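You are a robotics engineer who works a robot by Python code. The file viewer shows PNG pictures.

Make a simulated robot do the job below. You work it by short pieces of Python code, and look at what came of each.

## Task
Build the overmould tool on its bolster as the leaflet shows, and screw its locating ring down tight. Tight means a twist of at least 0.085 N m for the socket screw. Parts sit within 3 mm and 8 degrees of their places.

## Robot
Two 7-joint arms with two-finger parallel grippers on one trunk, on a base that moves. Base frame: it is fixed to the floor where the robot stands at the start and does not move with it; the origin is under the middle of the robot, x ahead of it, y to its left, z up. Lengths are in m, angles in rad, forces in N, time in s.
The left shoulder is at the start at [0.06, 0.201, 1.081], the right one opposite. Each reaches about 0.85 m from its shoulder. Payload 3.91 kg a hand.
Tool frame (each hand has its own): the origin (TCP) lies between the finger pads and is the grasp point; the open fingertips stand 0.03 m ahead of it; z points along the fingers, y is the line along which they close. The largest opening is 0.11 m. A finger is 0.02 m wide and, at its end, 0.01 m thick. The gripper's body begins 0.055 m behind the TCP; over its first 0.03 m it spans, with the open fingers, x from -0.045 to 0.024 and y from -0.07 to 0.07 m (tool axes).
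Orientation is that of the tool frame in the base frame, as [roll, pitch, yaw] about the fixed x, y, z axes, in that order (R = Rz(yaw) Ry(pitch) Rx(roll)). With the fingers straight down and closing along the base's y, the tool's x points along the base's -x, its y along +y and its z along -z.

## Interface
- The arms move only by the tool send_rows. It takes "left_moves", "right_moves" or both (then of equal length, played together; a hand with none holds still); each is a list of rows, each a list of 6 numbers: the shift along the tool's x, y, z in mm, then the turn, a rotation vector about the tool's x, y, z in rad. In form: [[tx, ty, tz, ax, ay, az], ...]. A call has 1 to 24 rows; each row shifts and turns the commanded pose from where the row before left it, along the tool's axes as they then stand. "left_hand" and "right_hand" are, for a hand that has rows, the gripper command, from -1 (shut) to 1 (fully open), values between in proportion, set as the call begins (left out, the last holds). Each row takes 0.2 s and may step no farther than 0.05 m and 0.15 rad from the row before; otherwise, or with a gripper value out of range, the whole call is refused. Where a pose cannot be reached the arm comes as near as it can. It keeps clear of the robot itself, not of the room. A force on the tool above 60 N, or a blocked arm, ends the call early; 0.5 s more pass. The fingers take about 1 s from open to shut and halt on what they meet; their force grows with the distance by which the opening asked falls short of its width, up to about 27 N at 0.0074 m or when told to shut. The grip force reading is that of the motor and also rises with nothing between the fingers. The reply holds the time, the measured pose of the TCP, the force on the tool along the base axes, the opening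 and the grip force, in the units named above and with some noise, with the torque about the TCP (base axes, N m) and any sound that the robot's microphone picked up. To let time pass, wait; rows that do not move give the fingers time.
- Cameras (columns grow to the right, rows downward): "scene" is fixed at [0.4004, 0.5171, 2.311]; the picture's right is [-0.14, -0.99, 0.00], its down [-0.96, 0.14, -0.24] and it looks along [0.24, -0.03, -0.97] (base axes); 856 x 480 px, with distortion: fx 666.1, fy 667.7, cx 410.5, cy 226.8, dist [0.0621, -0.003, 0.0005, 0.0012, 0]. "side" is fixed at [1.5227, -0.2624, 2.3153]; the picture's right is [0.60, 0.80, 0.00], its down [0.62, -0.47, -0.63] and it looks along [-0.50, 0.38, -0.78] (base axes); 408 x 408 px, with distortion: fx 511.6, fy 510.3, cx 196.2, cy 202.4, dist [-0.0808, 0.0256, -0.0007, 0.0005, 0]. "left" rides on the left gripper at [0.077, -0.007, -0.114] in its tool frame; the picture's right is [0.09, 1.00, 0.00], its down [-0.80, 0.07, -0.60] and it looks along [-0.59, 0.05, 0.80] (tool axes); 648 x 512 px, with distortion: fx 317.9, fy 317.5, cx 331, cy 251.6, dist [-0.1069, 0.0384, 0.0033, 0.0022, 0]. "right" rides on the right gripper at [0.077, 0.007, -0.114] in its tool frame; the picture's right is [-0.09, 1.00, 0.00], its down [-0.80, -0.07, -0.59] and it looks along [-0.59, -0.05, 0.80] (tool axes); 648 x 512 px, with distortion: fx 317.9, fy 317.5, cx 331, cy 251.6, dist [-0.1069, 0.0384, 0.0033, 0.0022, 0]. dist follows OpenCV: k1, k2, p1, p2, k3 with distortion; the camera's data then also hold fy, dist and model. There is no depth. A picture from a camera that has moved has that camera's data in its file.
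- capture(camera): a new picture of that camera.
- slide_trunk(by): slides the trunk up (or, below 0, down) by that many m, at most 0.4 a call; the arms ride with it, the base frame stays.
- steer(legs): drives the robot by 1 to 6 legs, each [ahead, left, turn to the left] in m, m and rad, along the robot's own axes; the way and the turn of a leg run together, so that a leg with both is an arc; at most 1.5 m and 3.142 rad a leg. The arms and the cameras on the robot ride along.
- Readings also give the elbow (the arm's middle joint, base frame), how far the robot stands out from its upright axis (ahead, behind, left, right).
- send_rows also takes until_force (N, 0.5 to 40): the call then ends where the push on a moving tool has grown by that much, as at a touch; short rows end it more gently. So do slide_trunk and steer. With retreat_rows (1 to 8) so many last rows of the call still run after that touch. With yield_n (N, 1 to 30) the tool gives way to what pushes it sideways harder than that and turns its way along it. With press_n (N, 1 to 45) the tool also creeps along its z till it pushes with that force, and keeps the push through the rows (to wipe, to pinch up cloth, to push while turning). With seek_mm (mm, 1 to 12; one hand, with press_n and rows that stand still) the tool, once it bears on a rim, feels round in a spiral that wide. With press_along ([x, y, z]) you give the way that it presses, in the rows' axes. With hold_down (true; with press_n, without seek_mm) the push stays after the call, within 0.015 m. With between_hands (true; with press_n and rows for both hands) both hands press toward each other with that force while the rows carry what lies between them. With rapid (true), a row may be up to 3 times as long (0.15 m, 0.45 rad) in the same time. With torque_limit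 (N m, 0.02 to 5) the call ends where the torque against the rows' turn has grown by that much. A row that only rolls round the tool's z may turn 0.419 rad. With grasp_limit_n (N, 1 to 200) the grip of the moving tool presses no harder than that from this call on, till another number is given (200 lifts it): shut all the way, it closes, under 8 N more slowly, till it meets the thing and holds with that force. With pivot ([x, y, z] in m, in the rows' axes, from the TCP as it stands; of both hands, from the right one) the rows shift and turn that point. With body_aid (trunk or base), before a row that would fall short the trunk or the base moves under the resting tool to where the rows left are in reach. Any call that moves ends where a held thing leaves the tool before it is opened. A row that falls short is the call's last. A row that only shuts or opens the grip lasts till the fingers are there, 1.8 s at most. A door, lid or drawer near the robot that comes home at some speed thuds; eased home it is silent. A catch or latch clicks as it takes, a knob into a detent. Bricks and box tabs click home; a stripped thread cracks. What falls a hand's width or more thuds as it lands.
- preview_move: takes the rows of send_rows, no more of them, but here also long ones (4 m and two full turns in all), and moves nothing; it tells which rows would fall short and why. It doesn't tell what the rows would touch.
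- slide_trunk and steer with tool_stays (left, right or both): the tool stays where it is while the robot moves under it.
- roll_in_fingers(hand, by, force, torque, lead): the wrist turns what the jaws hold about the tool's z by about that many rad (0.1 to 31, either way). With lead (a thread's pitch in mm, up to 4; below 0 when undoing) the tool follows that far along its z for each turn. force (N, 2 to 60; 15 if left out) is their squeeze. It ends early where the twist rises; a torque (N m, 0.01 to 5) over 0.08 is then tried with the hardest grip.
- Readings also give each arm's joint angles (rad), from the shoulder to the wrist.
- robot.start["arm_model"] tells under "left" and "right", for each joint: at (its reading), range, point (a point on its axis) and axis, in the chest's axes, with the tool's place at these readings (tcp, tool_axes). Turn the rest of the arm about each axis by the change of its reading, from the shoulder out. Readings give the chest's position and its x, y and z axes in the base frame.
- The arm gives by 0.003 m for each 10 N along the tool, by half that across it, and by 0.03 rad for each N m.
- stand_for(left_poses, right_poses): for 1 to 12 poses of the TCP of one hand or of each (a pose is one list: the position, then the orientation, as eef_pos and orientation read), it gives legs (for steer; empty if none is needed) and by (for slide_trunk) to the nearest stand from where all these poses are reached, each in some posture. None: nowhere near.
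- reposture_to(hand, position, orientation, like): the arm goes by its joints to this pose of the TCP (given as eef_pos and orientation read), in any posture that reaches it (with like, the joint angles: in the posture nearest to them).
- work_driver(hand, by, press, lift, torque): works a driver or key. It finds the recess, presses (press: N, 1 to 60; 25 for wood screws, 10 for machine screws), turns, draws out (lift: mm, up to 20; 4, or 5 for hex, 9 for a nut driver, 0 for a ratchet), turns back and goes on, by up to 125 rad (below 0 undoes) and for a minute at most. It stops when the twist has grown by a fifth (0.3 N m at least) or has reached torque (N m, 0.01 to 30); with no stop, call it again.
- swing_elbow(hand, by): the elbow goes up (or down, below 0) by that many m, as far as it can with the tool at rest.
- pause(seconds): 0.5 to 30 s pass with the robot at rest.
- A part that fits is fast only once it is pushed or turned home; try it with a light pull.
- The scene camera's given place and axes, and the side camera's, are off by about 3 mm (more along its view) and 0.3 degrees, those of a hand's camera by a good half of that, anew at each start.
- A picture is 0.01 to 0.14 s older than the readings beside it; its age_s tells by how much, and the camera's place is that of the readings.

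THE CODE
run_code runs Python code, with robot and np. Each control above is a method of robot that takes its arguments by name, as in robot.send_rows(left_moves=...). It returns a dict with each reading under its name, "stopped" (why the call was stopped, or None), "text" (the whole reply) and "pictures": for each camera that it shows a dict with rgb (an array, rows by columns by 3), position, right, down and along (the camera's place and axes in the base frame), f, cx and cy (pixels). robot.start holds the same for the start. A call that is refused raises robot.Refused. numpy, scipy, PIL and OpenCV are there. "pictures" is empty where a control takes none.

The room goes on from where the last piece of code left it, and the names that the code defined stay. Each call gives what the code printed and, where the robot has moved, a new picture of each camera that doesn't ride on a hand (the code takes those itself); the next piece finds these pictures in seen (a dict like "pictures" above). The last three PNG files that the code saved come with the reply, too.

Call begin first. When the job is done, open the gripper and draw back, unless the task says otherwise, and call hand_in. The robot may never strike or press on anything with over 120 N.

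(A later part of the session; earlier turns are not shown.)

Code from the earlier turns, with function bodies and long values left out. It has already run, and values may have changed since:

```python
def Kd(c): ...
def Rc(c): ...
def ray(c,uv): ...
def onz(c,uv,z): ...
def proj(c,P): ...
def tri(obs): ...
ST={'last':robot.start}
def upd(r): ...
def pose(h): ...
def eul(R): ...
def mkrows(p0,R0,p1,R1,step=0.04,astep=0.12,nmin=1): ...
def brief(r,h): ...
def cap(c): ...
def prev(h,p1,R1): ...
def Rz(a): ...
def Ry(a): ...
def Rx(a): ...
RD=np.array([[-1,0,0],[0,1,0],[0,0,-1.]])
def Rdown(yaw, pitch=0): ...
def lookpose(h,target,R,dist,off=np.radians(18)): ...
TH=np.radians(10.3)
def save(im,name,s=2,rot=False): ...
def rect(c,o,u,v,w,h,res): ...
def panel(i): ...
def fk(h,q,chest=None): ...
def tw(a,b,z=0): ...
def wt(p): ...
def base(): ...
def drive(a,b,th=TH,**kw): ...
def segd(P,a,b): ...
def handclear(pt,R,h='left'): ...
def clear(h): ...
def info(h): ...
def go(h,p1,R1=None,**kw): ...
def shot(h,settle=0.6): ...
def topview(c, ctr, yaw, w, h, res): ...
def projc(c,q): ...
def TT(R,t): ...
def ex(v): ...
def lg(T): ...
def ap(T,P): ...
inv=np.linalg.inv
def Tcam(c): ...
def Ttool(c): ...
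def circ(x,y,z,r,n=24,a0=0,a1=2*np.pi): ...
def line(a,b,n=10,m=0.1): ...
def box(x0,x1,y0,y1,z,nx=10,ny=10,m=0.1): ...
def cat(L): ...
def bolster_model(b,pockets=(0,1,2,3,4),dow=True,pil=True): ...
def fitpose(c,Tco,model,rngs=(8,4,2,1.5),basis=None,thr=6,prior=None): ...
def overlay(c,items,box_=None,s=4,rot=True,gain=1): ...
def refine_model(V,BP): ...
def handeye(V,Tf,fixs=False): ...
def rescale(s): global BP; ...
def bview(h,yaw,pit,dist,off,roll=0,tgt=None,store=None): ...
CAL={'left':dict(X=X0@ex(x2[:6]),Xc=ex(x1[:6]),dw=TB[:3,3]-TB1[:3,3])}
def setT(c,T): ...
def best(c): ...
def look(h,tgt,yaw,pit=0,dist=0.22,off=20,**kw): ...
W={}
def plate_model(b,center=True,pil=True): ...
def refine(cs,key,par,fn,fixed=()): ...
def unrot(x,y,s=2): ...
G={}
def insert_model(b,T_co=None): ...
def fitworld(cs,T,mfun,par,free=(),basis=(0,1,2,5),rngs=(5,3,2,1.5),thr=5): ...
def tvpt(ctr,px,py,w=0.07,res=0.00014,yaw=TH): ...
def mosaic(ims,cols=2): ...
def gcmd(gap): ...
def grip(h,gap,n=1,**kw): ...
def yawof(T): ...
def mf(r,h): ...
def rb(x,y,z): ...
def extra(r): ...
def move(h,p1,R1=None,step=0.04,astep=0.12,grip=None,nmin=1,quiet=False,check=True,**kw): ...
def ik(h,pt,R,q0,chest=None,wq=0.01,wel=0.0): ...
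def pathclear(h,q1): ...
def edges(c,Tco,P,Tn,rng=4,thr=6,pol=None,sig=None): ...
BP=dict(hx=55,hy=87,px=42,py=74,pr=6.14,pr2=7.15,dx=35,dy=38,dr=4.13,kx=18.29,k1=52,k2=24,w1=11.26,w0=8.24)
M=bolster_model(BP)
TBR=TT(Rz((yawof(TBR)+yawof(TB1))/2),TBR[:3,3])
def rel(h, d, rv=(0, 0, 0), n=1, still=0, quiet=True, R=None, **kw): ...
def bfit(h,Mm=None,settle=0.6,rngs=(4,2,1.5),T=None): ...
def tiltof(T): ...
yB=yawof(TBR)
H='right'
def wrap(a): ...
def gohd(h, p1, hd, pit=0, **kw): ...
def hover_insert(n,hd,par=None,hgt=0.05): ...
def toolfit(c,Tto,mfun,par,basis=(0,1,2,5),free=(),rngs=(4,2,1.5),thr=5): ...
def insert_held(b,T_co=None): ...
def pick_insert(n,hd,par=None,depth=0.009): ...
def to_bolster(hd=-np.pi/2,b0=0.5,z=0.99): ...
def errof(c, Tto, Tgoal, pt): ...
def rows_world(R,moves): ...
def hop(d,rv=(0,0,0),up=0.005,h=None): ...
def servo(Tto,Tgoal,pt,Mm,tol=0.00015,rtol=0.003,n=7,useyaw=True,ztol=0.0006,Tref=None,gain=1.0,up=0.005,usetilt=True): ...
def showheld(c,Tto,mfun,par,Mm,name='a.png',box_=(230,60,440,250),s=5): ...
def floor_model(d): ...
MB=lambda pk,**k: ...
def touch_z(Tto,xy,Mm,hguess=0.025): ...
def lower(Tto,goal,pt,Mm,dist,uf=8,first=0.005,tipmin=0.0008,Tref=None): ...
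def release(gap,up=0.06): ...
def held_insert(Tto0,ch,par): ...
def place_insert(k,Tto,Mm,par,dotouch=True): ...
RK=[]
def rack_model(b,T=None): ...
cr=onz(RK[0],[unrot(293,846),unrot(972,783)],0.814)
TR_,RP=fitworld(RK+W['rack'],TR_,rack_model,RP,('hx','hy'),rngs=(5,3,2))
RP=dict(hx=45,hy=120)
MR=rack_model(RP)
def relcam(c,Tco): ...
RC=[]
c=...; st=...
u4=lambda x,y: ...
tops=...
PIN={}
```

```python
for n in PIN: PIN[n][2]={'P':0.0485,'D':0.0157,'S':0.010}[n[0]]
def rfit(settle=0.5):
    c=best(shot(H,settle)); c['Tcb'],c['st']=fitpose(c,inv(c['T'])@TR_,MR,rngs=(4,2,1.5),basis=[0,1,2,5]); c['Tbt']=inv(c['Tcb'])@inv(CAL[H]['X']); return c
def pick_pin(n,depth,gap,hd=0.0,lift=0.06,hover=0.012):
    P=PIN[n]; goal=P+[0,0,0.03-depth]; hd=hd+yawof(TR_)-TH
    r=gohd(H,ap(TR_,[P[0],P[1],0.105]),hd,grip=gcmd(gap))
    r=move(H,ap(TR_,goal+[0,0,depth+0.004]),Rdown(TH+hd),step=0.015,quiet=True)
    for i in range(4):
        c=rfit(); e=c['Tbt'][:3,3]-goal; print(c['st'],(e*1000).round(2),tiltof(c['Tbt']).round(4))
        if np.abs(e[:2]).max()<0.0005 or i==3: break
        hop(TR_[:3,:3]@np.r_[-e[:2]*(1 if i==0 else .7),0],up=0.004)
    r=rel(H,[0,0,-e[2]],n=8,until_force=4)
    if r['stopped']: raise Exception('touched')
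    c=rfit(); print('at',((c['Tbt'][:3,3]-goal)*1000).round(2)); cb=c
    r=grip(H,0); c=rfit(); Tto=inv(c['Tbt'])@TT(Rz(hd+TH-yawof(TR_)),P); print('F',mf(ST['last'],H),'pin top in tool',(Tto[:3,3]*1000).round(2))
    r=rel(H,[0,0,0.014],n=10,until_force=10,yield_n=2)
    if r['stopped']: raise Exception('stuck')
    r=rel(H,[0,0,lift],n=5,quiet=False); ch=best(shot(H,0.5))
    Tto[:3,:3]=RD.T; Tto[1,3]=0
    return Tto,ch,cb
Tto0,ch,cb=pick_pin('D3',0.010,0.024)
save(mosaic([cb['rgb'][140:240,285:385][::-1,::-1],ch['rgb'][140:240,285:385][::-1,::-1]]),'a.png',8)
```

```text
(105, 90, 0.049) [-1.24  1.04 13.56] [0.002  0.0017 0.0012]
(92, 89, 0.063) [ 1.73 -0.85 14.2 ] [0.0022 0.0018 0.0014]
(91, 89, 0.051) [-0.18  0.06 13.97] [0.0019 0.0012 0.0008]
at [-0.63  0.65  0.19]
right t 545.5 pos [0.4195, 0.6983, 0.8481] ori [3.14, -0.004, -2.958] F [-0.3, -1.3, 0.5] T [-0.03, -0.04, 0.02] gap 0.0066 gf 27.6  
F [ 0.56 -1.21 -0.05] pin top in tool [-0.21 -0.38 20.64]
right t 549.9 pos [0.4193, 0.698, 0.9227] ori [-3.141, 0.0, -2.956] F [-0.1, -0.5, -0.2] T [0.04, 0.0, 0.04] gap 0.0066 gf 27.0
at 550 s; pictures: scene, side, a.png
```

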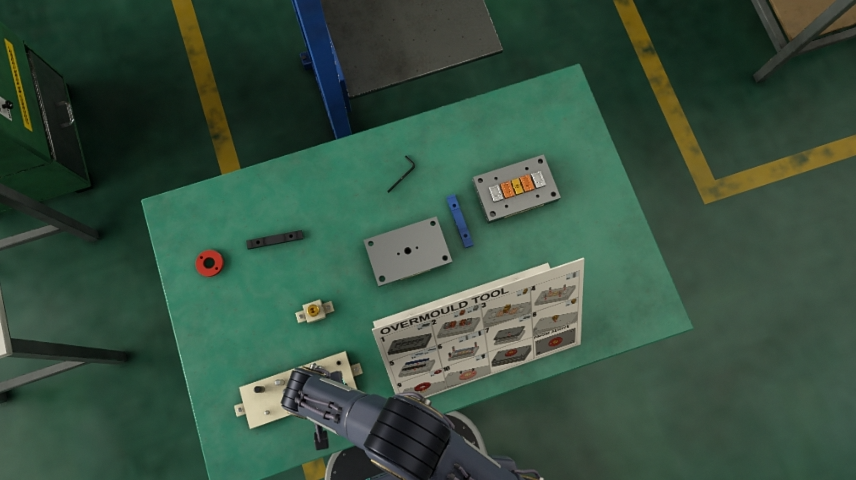

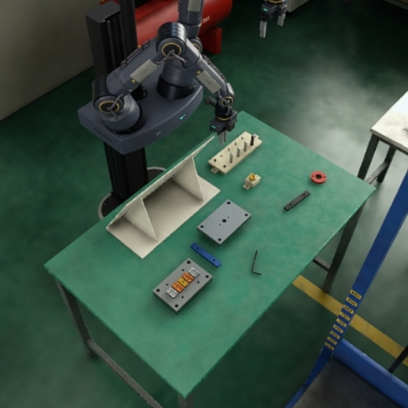

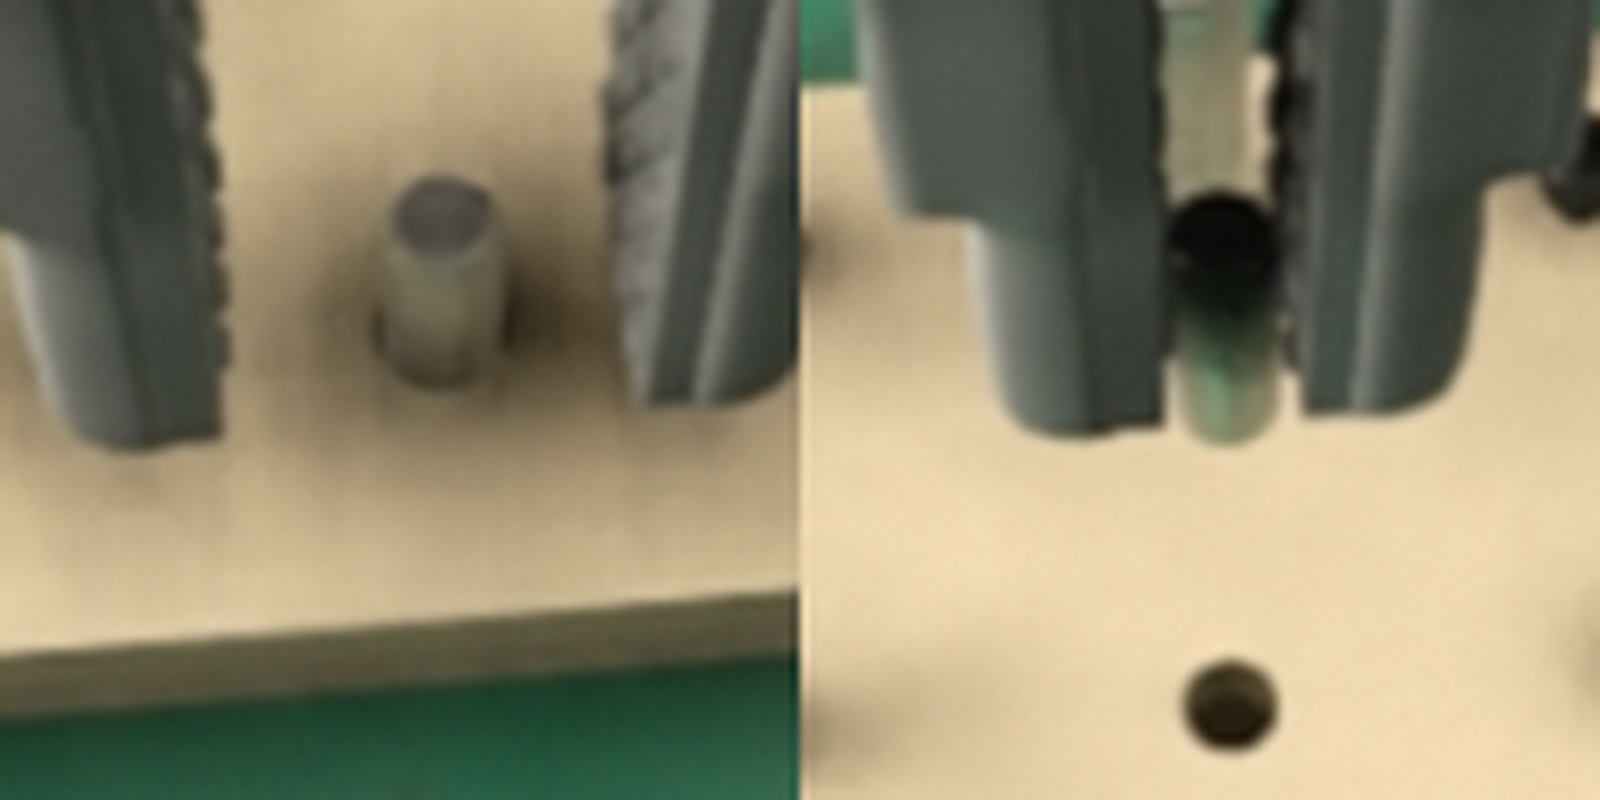

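```python
def pin_model(b,T):
    r,L,ch,rt=b['r']/1000,b['L']/1000,b['ch']/1000,b['rt']/1000
    o=inv(T)[:3,3]; a=np.arctan2(o[1],o[0]); da=np.arccos(min(1,r/np.hypot(o[0],o[1])))
    Ls=[circ(0,0,-L+ch,r,14,a-1.3,a+1.3),circ(0,0,0,rt,8,a+np.pi-1.0,a+np.pi+1.0)]
    for s in (-1,1):
        x,y=r*np.cos(a+s*da),r*np.sin(a+s*da); Ls.append(line((x,y,-b['z0']/1000),(x,y,-L+ch),8,0.05))
    P,Tn=cat(Ls); return P,Tn,np.zeros(len(P))
def from_rack(hd=0.0):
    t=wt(pose(H)[0]); r=gohd(H,tw(t[0],max(t[1],0.84),0.97),hd); r=gohd(H,tw(0.30,0.86,1.0),hd)
    r=drive(-0.15,0.72); r=gohd(H,tw(0.41,0.80,1.0),hd); r=gohd(H,tw(0.41,0.6,1.0),hd); r=drive(-0.15,0.5); info(H)
def to_rack():
    p0,R0=pose(H); t=wt(p0); r=gohd(H,tw(0.41,0.38,1.0),0); r=drive(-0.15,0.72)
    r=gohd(H,tw(0.41,0.80,1.0),0); r=gohd(H,tw(0.30,0.86,1.0),0); r=drive(-0.25,0.72)
from_rack()
Mm=MB(())
DP=dict(r=3.95,L=24,ch=2.4,rt=2.8,z0=12)
c=touch_z(Tto0,(0.042,-0.024),Mm,0.026)
L=c['Tbt'][2,3]-Tto0[2,3]; print('L',L)
DP['L']=L*1000
T1,q=toolfit(c,Tto0,pin_model,DP,basis=(0,1,4),rngs=(3,2,1.5)); print(T1[:3,3]*1000,ap(T1,[0,0,-L])*1000)
showheld(c,T1,pin_model,DP,Mm,box_=(280,130,390,230),s=9)
```

```text
base [-0.1496  0.718 ] hd 0.0012 stop None t 554.3 trunk [-0.584, 0.006]
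base [-0.148   0.4975] hd 0.0012 stop None t 558.8 trunk [-0.584, 0.006]
right q [-0.293, 0.862, -0.175, 1.356, -0.25, 1.004, 0.318] elbow(t) [0.1579 0.2899 1.3753] tcp(t) [0.409  0.3742 0.9999] trunk 0.006 clear [0.18  0.178 0.11 ]
  >> stopped in row 12 (right hand): the force on the tool changed by as much as was asked; the commanded pose now lies on the row's line, as far along as the tool got
F [-0.26  0.1   3.68] (216, 215, 0.06) tcp height 46.46342404488518 obj top 25.823603246152736
L 0.02582447566158945
fit [ 0.0002 -0.0001  0.0206 -0.    ] yaw(t) 169.7 {} n 32 good 25 med 0.11
[ 0.2314 -0.0892 20.6391] [ 0.4183 -0.0892 46.4629]
at 567 s; pictures: scene, side, a.png
```

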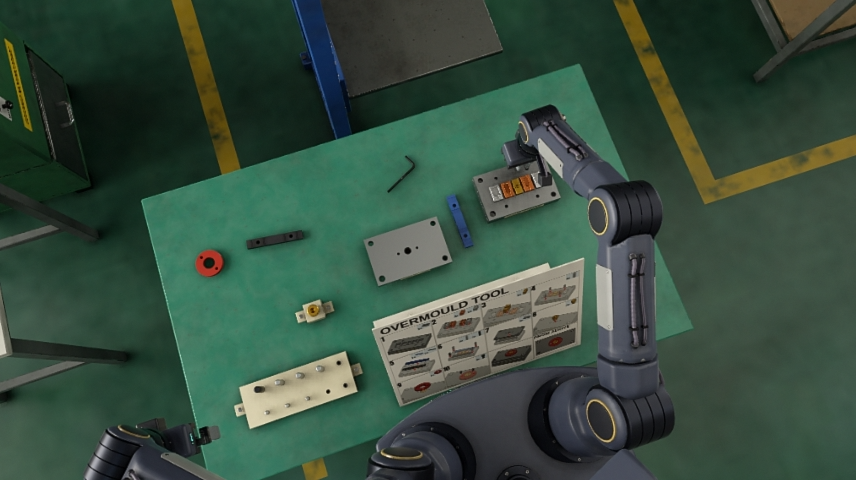

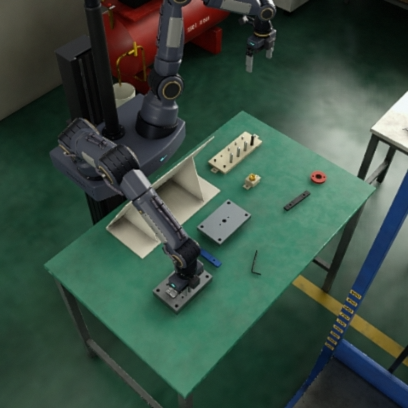

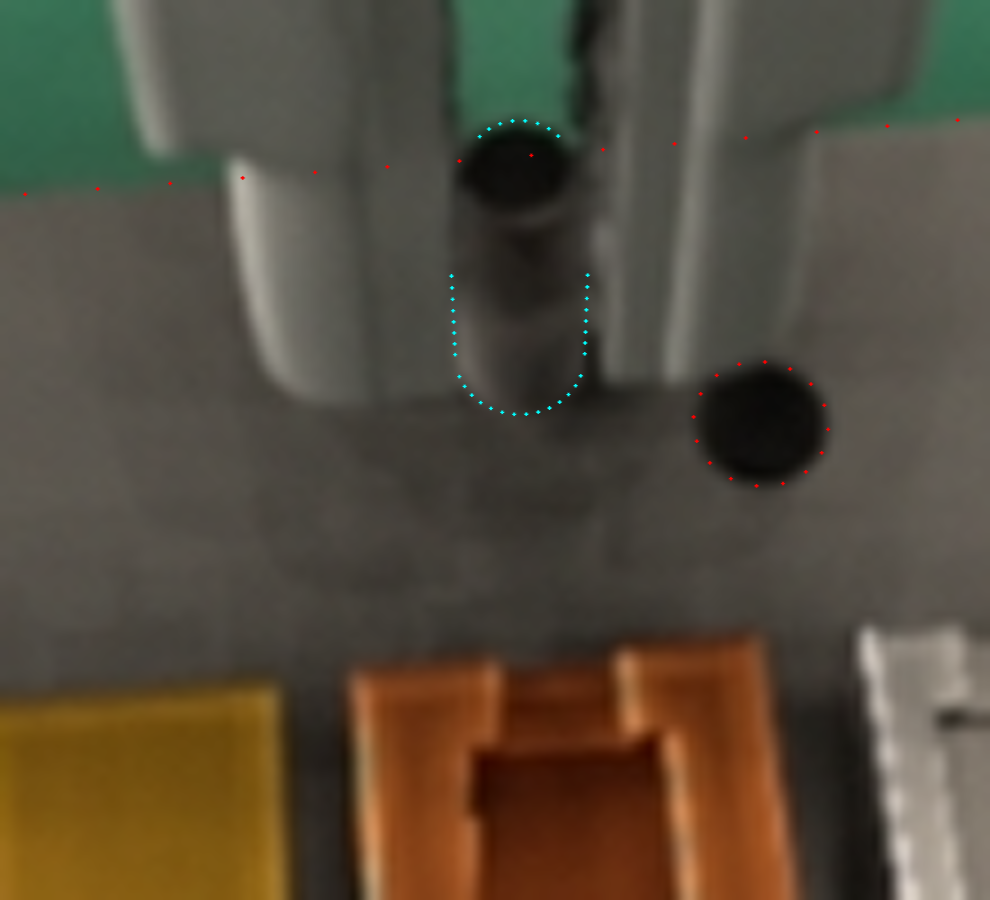

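```python
DP['L']=26; Tto0[2,3]=c['Tbt'][2,3]-0.026
T1,q=toolfit(ch,Tto0,pin_model,DP,basis=(0,1,4),rngs=(3,2,1.5)); print(T1[:3,3]*1000,ap(T1,[0,0,-0.026])*1000)
Tco=inv(CAL[H]['X'])@T1; save(overlay(ch,[(Tco,pin_model(DP,Tco)[0])],(290,150,380,220),s=9),'b.png',1)
def place_pin(xy,Tto,L,depth,Mm,uf=8,Tref=None,z0=0):
    Tref=TBR if Tref is None else Tref
    goal=TT(np.eye(3),[xy[0],xy[1],z0+L+0.0015]); pt=np.array([0,0,-L])
    c=bfit(H,Mm,T=Tref); goal[:3,:3]=Rz(yawof(c['Tbt']@Tto))
    c,e=servo(Tto,goal,pt,Mm,tol=0.0003,rtol=0.014,n=8,gain=0.6,ztol=0.001,useyaw=False,Tref=Tref)
    c,e,ok=lower(Tto,goal,pt,Mm,depth+0.0025,uf=uf,Tref=Tref)
    return c,e,ok
Tto=T1.copy()
c,e,ok=place_pin((0.035,-0.038),Tto,0.026,0.018,Mm)
showheld(c,Tto,pin_model,DP,Mm,box_=(280,130,390,230),s=9)
```

```text
fit [ 0.0003 -0.0001  0.0205 -0.    ] yaw(t) 169.7 {} n 38 good 29 med 0.22
[ 0.3064 -0.1026 20.4634] [ 0.3084 -0.1026 46.4634]
0 (217, 217, 0.065) e mm [ 4.49 14.79  3.12] rot [0.001  0.0069 0.    ]
1 (210, 208, 0.061) e mm [ 1.03 -0.99 -0.11] rot [0.0011 0.0068 0.    ]
2 (211, 210, 0.058) e mm [ 0.27 -0.26  0.05] rot [0.0012 0.0071 0.    ]
first [-0.13  0.22 -0.36] [-0.25 -0.13 -5.15] [0.0014 0.0064 0.    ]
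second [-2.03  0.47  0.06] [ -0.22  -0.19 -17.02] [0.0025 0.0093 0.0001] tip 0.93
at 579 s; pictures: scene, side, b.png, a.png
```

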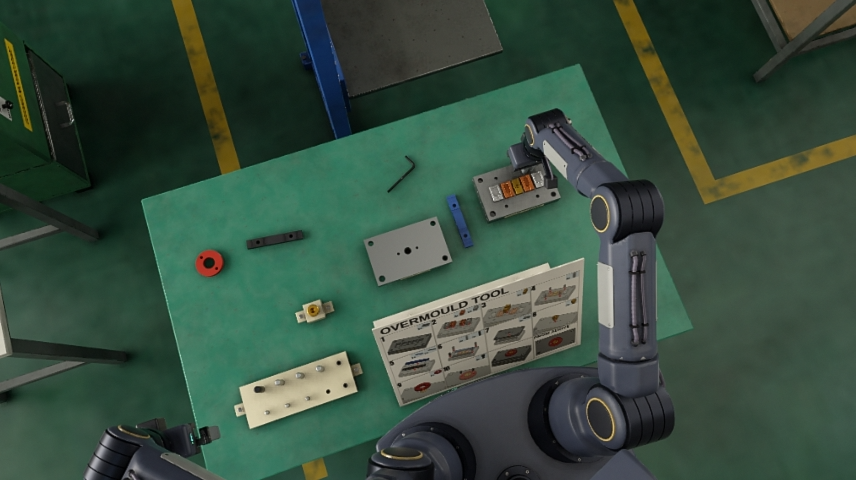

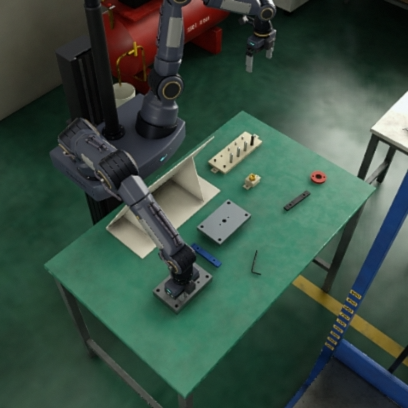

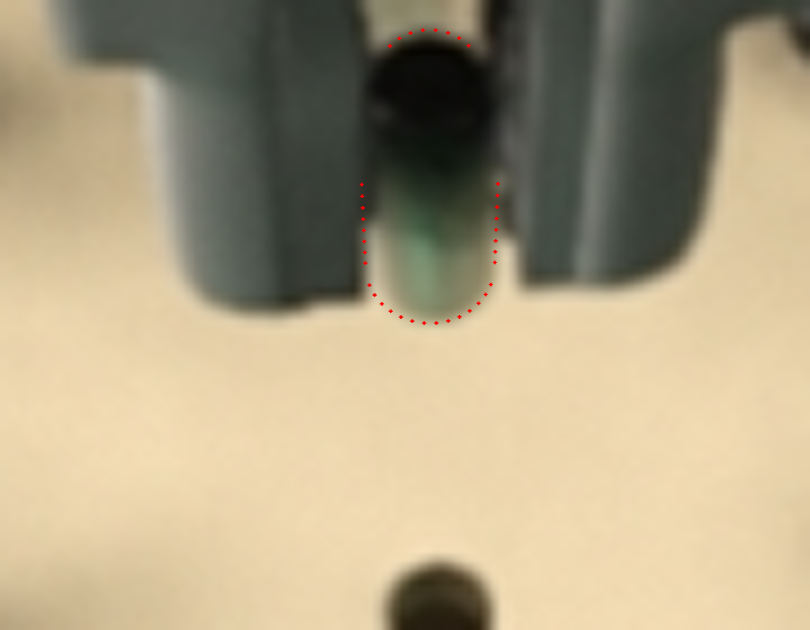

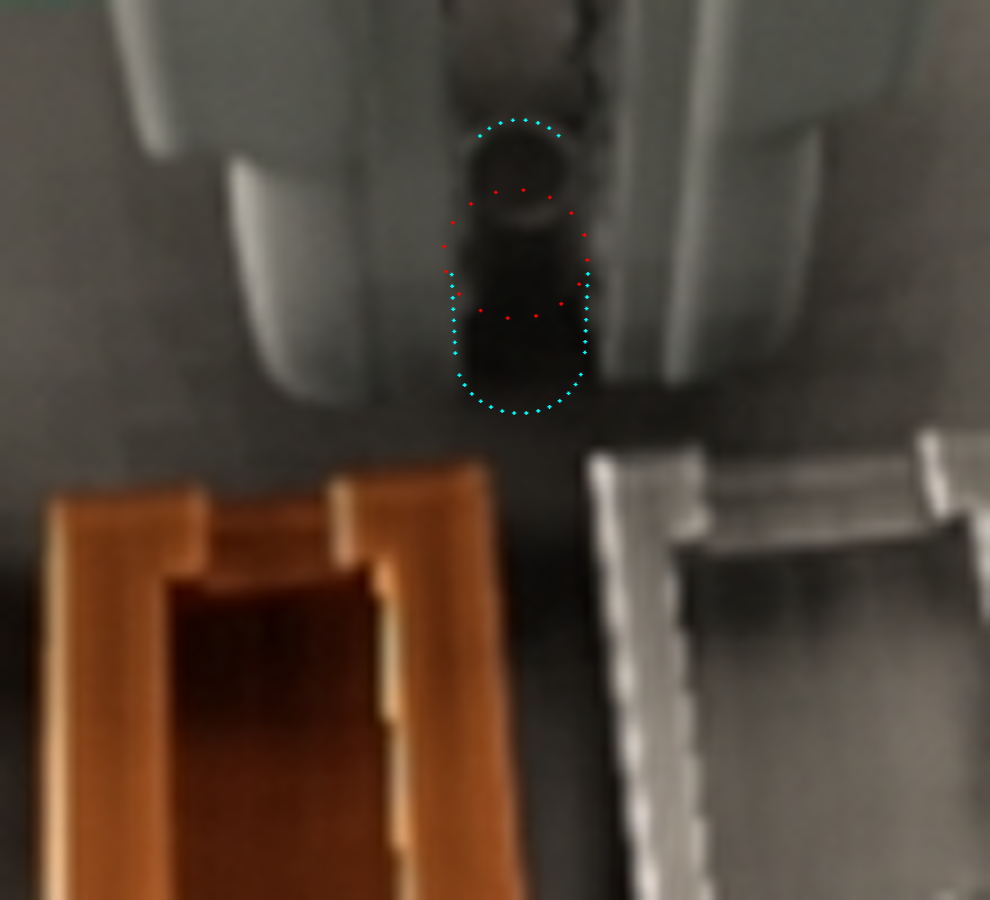

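```python
def press_home(h0,Mm,F=5,Tref=None,maxd=0.01):
    # fingers open just above; shut them over the part and press
    c=bfit(H,Mm,T=Tref); r=rel(H,[0,0,h0+0.006-(c['Tbt'][2,3]-0.03)],n=3); r=upd(robot.send_rows(right_moves=[[0]*6],right_hand=-0.96))
    r=rel(H,[0,0,-0.006-maxd],n=20,until_force=3)
    r=rel(H,[0,0,-F*0.0003-0.0005],n=3,still=4); c=bfit(H,Mm,T=Tref); print('pressed',mf(r,H),'top at',round(c['Tbt'][2,3]*1000-30,2),c['st'])
    r=rel(H,[0,0,0.03],n=3); return c
r=grip(H,0.018)
c=press_home(0.0105,Mm,maxd=0.008)
to_rack()
Tto0,ch,cb=pick_pin('D2',0.010,0.024)
def held_pin(Tto0,ch,par):
    T1,q=toolfit(ch,Tto0,pin_model,par,basis=(0,1,4),rngs=(3,2,1.5)); print('top',T1[:3,3]*1000,'bottom',ap(T1,[0,0,-par['L']/1000])*1000)
    Tco=inv(CAL[H]['X'])@T1; save(overlay(ch,[(Tco,pin_model(par,Tco)[0])],(280,130,390,250),s=7),'b.png',1); return T1
Tto=held_pin(Tto0,ch,DP)
```

```text
right t 580.0 pos [0.8548, 0.1836, 0.8614] ori [3.138, -0.012, -2.962] F [0.3, -0.4, -0.3] T [0.01, -0.04, 0.01] gap 0.0179 gf 0.0  
  >> stopped in row 15 (right hand): the force on the tool changed by as much as was asked; the commanded pose now lies on the row's line, as far along as the tool got
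pressed [-1.51 -0.58  3.95] top at 8.75 (205, 203, 0.069)
base [-0.1512  0.7177] hd -0.0058 stop None t 592.4 trunk [-0.584, 0.006]
base [-0.2477  0.7204] hd 0.0062 stop None t 596.7 trunk [-0.584, 0.006]
(111, 100, 0.081) [-1.07  0.89 12.87] [-0.0001 -0.0014  0.0024]
(105, 102, 0.067) [ 0.33 -0.39 14.04] [-0.0004 -0.0004  0.0024]
at [ 0.38 -0.38 -0.42]
right t 605.0 pos [0.4121, 0.7411, 0.8486] ori [-3.14, 0.0, -2.955] F [0.2, -0.8, 0.9] T [0.01, -0.01, -0.03] gap 0.0063 gf 26.7  
F [0.53 0.21 0.09] pin top in tool [ 0.89  0.33 19.94]
right t 609.4 pos [0.4116, 0.741, 0.9218] ori [-3.14, 0.0, -2.955] F [0.8, -0.5, -0.2] T [0.01, 0.01, 0.0] gap 0.0063 gf 27.0  
fit [ 0.0014 -0.      0.0199 -0.    ] yaw(t) 169.7 {} n 37 good 32 med 0.21
top [ 1.3521 -0.0083 19.9428] bottom [ 1.4457 -0.0083 45.9427]
at 610 s; pictures: scene, side, b.png
```

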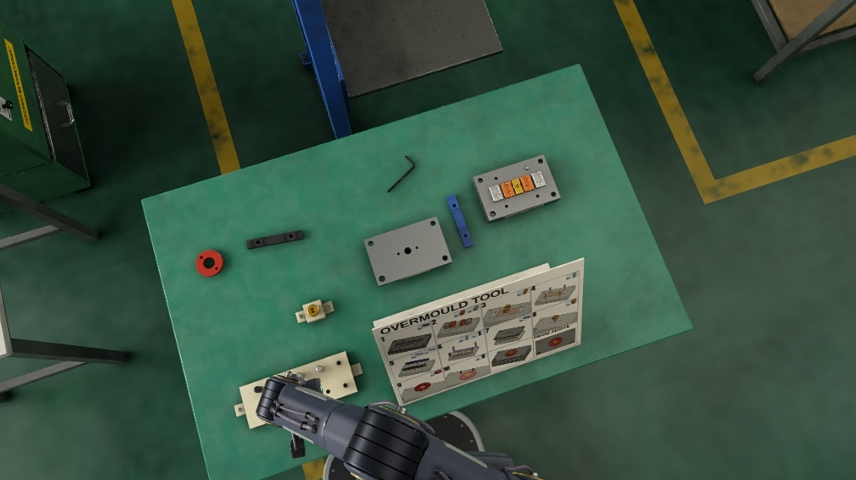

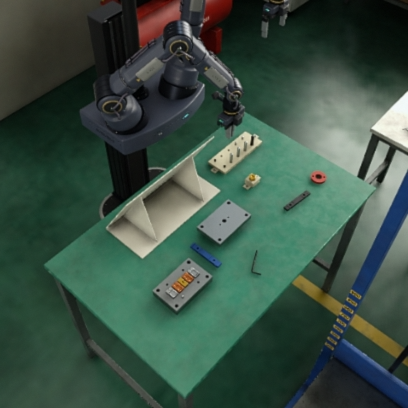

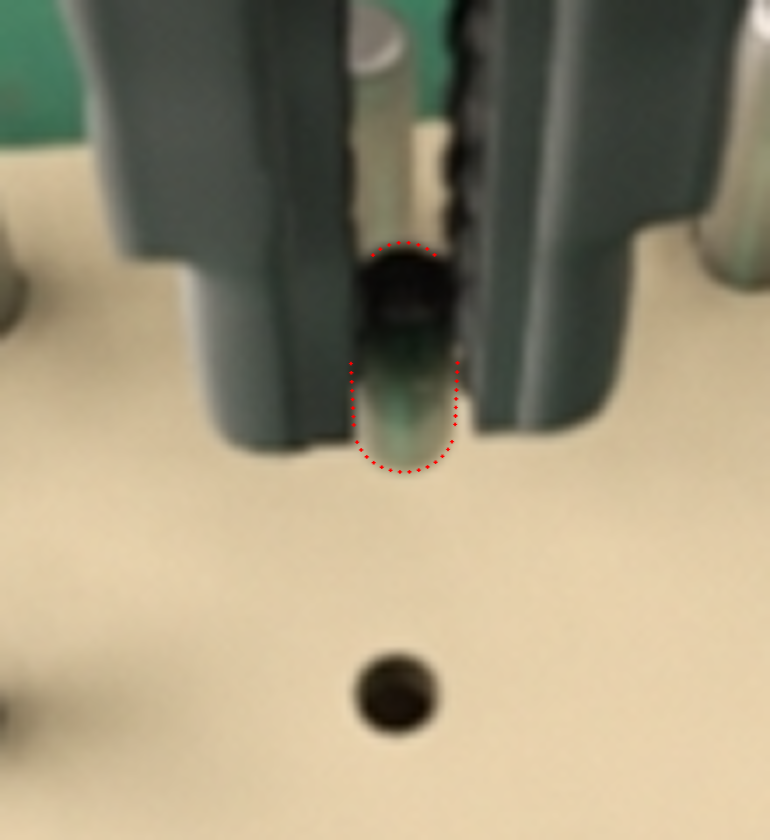

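```python
def bmodel(dow=(),pil=((1,1),(1,-1),(-1,1),(-1,-1)),extra_=None):
    b={k:v/1000 for k,v in BP.items()}
    L=[box(-b['hx'],b['hx'],-b['hy'],b['hy'],0,30,44,0.03)]; pol=[np.zeros(148)]
    for sx,sy in pil: L.append(circ(sx*b['px'],sy*b['py'],0,b['pr2'] if (sx<0 and sy>0) else b['pr'],24)); pol.append(np.ones(24))
    for sx,sy in dow: L.append(circ(sx*b['dx'],sy*b['dy'],0,b['dr'],16)); pol.append(np.ones(16))
    return cat(L)+(np.concatenate(pol),)
def approach(xy,Tto,L,Mm,hd=0.0,hgt=0.03,Tref=None,z0=0):
    Tref=TBR if Tref is None else Tref
    R=Rdown(yawof(Tref)+hd); bot=ap(Tto,[0,0,-L])
    r=go(H,ap(Tref,[xy[0],xy[1],z0+hgt])-R@bot,R,quiet=True)
    c=bfit(H,Mm,T=Tref); e=ap(c['Tbt'],bot)-[xy[0],xy[1],z0+0.008]; print('approach',c['st'],(e*1000).round(1))
    if np.abs(e[:2]).max()>0.008: raise Exception('far off')
    rel(H,Tref[:3,:3]@np.r_[-e[:2],0]); rel(H,[0,0,-e[2]],n=4)
def do_dowel(sx,sy,Tto,free):
    Mm=bmodel(free); xy=(sx*0.035,sy*0.038)
    from_rack(); approach(xy,Tto,0.026,Mm)
    c,e,ok=place_pin(xy,Tto,0.026,0.017,Mm)
    showheld(c,Tto,pin_model,DP,Mm,box_=(230,60,440,250),s=4)
    if e[2]>-0.013: raise Exception('not in')
    r=grip(H,0.018); c=press_home(0.0105,Mm,maxd=0.006)
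do_dowel(1,1,Tto,[(-1,1),(-1,-1)])
```

```text
base [-0.1539  0.7192] hd 0.0022 stop None t 613.9 trunk [-0.584, 0.006]
base [-0.1481  0.5031] hd 0.0032 stop None t 618.4 trunk [-0.584, 0.006]
right q [-0.318, 0.874, -0.199, 1.347, -0.227, 1.005, 0.307] elbow(t) [0.1591 0.302  1.3728] tcp(t) [0.4141 0.384  0.9984] trunk 0.006 clear [0.176 0.179 0.113]
approach (240, 239, 0.064) [-0.2 -2.3 22.6]
0 (240, 238, 0.057) e mm [-1.02  0.64  7.38] rot [0.0004 0.0044 0.    ]
1 (229, 229, 0.077) e mm [ 0.32  0.66 -1.41] rot [0.0004 0.0038 0.    ]
2 (230, 230, 0.076) e mm [ 0.13 -0.03 -0.72] rot [0.0007 0.0036 0.    ]
first [-0.75 -0.64  0.24] [-0.07  0.05 -5.46] [0.0006 0.0061 0.0002]
second [-1.23 -0.77  0.  ] [ -0.1    0.23 -16.42] [-0.0009  0.004   0.    ] tip 1.02
right t 634.9 pos [0.8429, 0.2601, 0.862] ori [-3.14, 0.0, -2.955] F [-0.1, 0.2, 0.1] T [0.03, -0.02, -0.01] gap 0.0174 gf 0.0  
  >> stopped in row 15 (right hand): the force on the tool changed by as much as was asked; the commanded pose now lies on the row's line, as far along as the tool got
pressed [-2.47 -0.14  6.59] top at 8.81 (229, 228, 0.059)
at 644 s; pictures: scene, side, a.png
```

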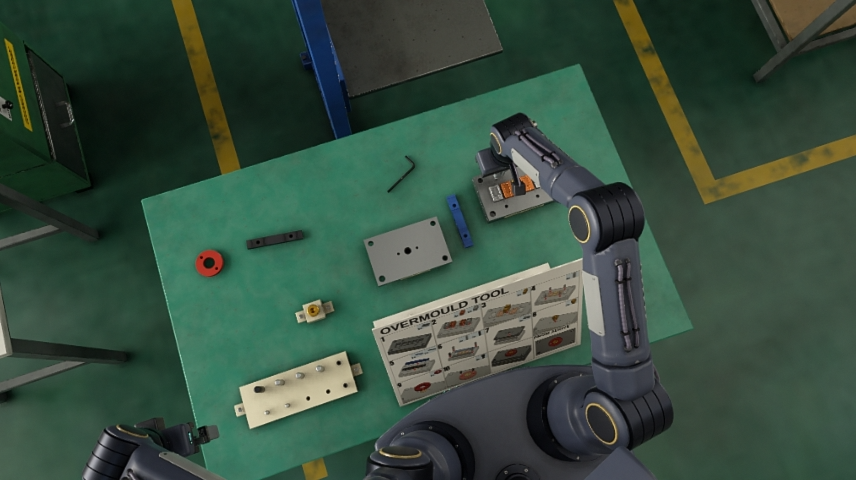

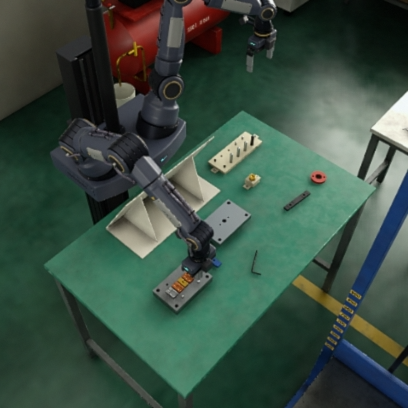

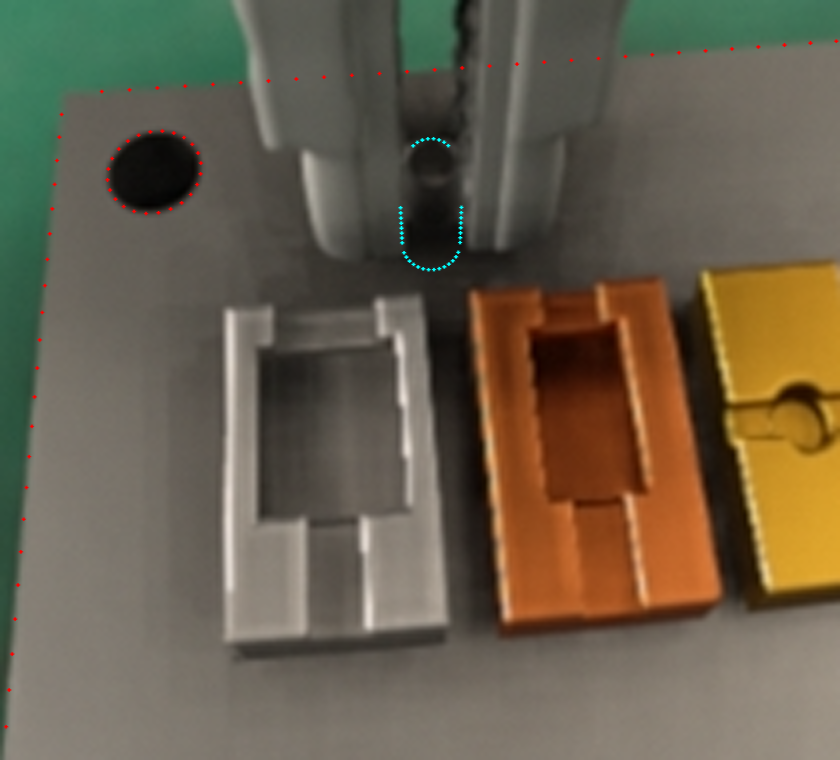

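```python
def bfit(h,Mm=None,settle=0.6,rngs=(4,2,1.5),T=None):
    c=best(shot(h,settle)); c['Tcb'],st=fitpose(c,inv(c['T'])@(TBR if T is None else T),Mm or M,rngs=rngs,basis=[0,1,2,5]); c['st']=st
    c['Tbt']=inv(c['Tcb'])@inv(CAL[h]['X']); return c
to_rack()
Tto0,ch,cb=pick_pin('D1',0.010,0.024)
Tto=held_pin(Tto0,ch,DP)
assert abs(Tto[0,3]-Tto0[0,3])<0.0012
do_dowel(-1,-1,Tto,[(-1,1)])
```

```text
base [-0.1447  0.7178] hd 0.0002 stop None t 647.1 trunk [-0.584, 0.006]
base [-0.2448  0.7221] hd -0.0038 stop None t 651.4 trunk [-0.584, 0.006]
(107, 103, 0.057) [ 0.02 -1.17 14.48] [-0.001  -0.0016 -0.0004]
(105, 103, 0.083) [-0.26  0.45 14.64] [-0.0001 -0.0017  0.    ]
at [ 0.26  0.93 -0.12]
right t 659.6 pos [0.4037, 0.7865, 0.8464] ori [-3.14, 0.001, -2.958] F [1.1, -0.7, -0.1] T [-0.04, 0.02, 0.0] gap 0.0068 gf 27.0  
F [-0.17 -0.67  0.52] pin top in tool [-0.11 -0.85 19.23]
right t 664.1 pos [0.4017, 0.7878, 0.9211] ori [-3.14, 0.001, -2.958] F [-0.5, 0.2, 0.5] T [0.02, 0.03, 0.01] gap 0.0068 gf 27.1  
fit [ 0.0003  0.      0.0192 -0.    ] yaw(t) 169.7 {} n 37 good 28 med 0.26
top [ 0.2702  0.0412 19.2252] bottom [ 0.3672  0.0412 45.225 ]
base [-0.1558  0.7192] hd -0.0028 stop None t 668.7 trunk [-0.584, 0.006]
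base [-0.1476  0.5015] hd 0.0092 stop None t 673.4 trunk [-0.584, 0.006]
right q [-0.316, 0.894, -0.213, 1.312, -0.216, 1.021, 0.29] elbow(t) [0.1645 0.2995 1.367 ] tcp(t) [0.4193 0.3801 0.9971] trunk 0.006 clear [0.175 0.18  0.118]
approach (221, 215, 0.066) [-1.6  3.2 23. ]
0 (180, 175, 0.056) e mm [ 2.28 -3.17  6.62] rot [0.0022 0.0037 0.    ]
1 (165, 158, 0.055) e mm [-0.12  0.74 -0.76] rot [0.0023 0.0027 0.    ]
2 (165, 159, 0.052) e mm [-0.89 -0.05  0.62] rot [0.0028 0.0033 0.    ]
3 (165, 160, 0.062) e mm [ 0.33 -0.59 -0.03] rot [0.0028 0.003  0.    ]
4 (166, 158, 0.05) e mm [ 0.2   0.84 -0.34] rot [0.0023 0.0035 0.    ]
5 (165, 160, 0.051) e mm [-0.26 -0.28  0.25] rot [0.0031 0.0032 0.    ]
first [0.66 1.   0.28] [-0.39 -0.11 -4.68] [0.0037 0.0028 0.0003]
second [0.82 0.39 0.11] [ -0.38  -0.1  -15.21] [0.0033 0.0027 0.0004] tip 1.51
right t 696.1 pos [0.7848, 0.1714, 0.8614] ori [3.139, 0.001, -2.958] F [-0.4, -0.2, -0.6] T [0.01, 0.0, 0.01] gap 0.0176 gf 0.0  
  >> stopped in row 16 (right hand): the force on the tool changed by as much as was asked; the commanded pose now lies on the row's line, as far along as the tool got
pressed [-0.1  -0.08  3.82] top at 8.58 (158, 156, 0.052)
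at 705 s; pictures: scene, side, b.png, a.png
```

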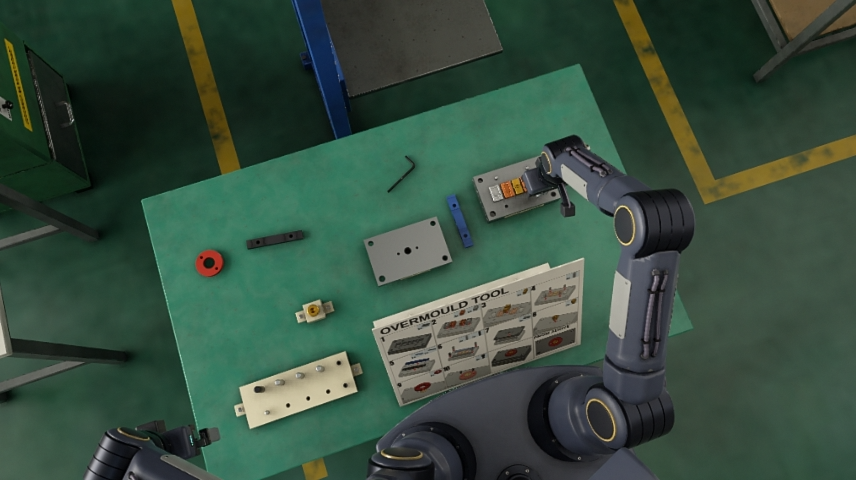

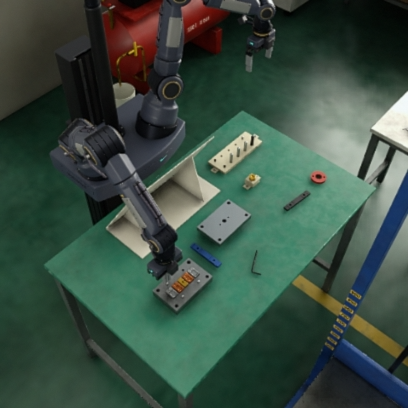

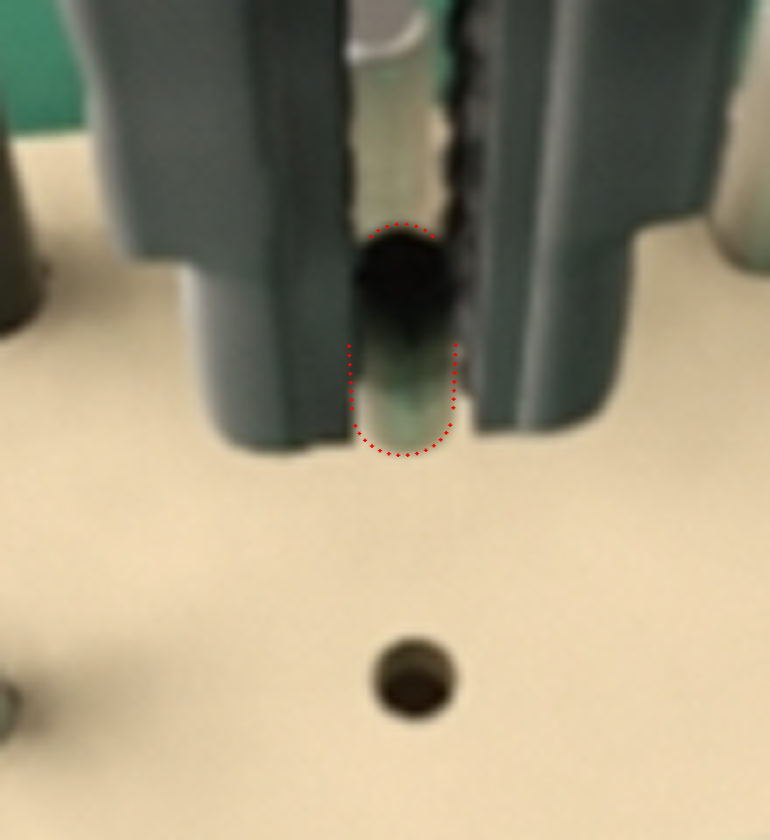

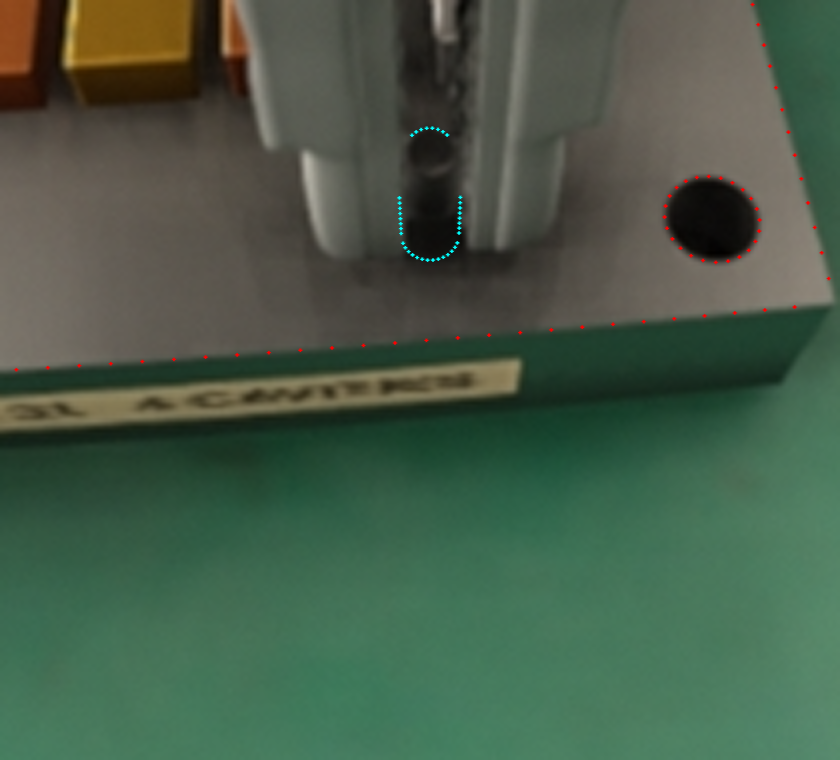

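```python
to_rack()
Tto0,ch,cb=pick_pin('D0',0.010,0.024)
Tto=held_pin(Tto0,ch,DP)
assert abs(Tto[0,3]-Tto0[0,3])<0.0012
do_dowel(-1,1,Tto,[])
r=rel(H,[0,0,0.03],n=2); r=grip(H,0.11)
G['blue'][2]=0.81
c=look(H,G['blue'],-1.45,0,0.21,20); W['blue'].append(c)
c=look(H,G['blue'],0.0,0,0.22,20); W['blue'].append(c)
save(mosaic([topview(c,G['blue'],TH+np.pi/2,0.16,0.05,0.000125) for c in W['blue']],1),'a.png',1)
save(c['rgb'],'b.png',2,True)
```

```text
base [-0.148   0.7148] hd 0.0042 stop None t 708.9 trunk [-0.584, 0.006]
base [-0.2526  0.7231] hd 0.0012 stop None t 713.4 trunk [-0.584, 0.006]
(99, 96, 0.072) [-0.94  1.39 14.84] [ 0.0048 -0.0005 -0.0017]
(102, 97, 0.07) [-0.5  -1.   15.33] [ 0.0047 -0.0003 -0.002 ]
(101, 96, 0.066) [-0.23 -0.25 14.95] [ 0.0041 -0.0003 -0.0022]
at [-0.58  0.58 -0.28]
right t 723.7 pos [0.3953, 0.8301, 0.8471] ori [3.136, 0.0, -2.961] F [0.7, 0.2, 0.9] T [-0.03, -0.01, 0.01] gap 0.0068 gf 27.0  
F [ 0.03 -0.17  0.11] pin top in tool [-0.17 -0.43 20.27]
right t 728.0 pos [0.3957, 0.83, 0.9217] ori [3.138, 0.0, -2.961] F [0.0, -0.2, -0.7] T [0.0, -0.01, -0.02] gap 0.0068 gf 26.7  
fit [ 0.0003 -0.0001  0.0203 -0.    ] yaw(t) 169.7 {} n 38 good 32 med 0.18
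top [ 0.2781 -0.1382 20.2683] bottom [ 0.3854 -0.1382 46.2681]
base [-0.1454  0.7206] hd -0.0008 stop None t 732.5 trunk [-0.584, 0.006]
base [-0.1533  0.5008] hd 0.0032 stop None t 736.7 trunk [-0.584, 0.006]
right q [-0.321, 0.874, -0.218, 1.36, -0.204, 0.995, 0.29] elbow(t) [0.1547 0.3033 1.3704] tcp(t) [0.4051 0.3849 0.996 ] trunk 0.006 clear [0.182 0.175 0.104]
approach (222, 214, 0.068) [-1.9 -1.4 19.4]
0 (177, 173, 0.053) e mm [1.71 0.51 8.08] rot [0.0039 0.0034 0.    ]
1 (161, 156, 0.068) e mm [-0.27 -0.85  1.05] rot [0.0031 0.0036 0.    ]
2 (158, 153, 0.052) e mm [-0.19  0.47  0.4 ] rot [0.0031 0.0033 0.    ]
3 (157, 150, 0.053) e mm [-0.24 -0.81 -0.2 ] rot [0.0034 0.0032 0.    ]
4 (157, 150, 0.055) e mm [ 0.26  0.07 -0.53] rot [0.0038 0.0036 0.    ]
first [-1.24  0.06  0.04] [ 0.17 -0.25 -5.64] [ 0.0031  0.0048 -0.0005]
second [ 0.33  0.11 -0.14] [ -0.23  -0.17 -16.27] [0.0034 0.0043 0.0001] tip 1.5
right t 757.5 pos [0.7725, 0.2465, 0.8613] ori [3.14, -0.001, -2.959] F [0.2, -0.2, 0.1] T [-0.03, 0.0, -0.03] gap 0.0176 gf 0.0  
  >> stopped in row 17 (right hand): the force on the tool changed by as much as was asked; the commanded pose now lies on the row's line, as far along as the tool got
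pressed [-0.02 -0.22  4.02] top at 8.84 (141, 139, 0.053)
right t 769.1 pos [0.7727, 0.2461, 0.9268] ori [-3.137, 0.003, -2.957] F [0.0, -0.2, 0.0] T [-0.06, -0.02, -0.01] gap 0.1102 gf 0.0  
err [-2.2 -0.1  0.1] q [-0.525, 1.096, -0.557, 1.506, 0.246, 0.705, 1.484] [0.163 0.103 0.121]
err [1.4 0.6 1.3] q [-0.328, 1.021, -0.241, 1.466, -0.206, 0.747, 0.356] [0.159 0.115 0.088]
at 776 s; pictures: scene, side, a.png, b.png
```

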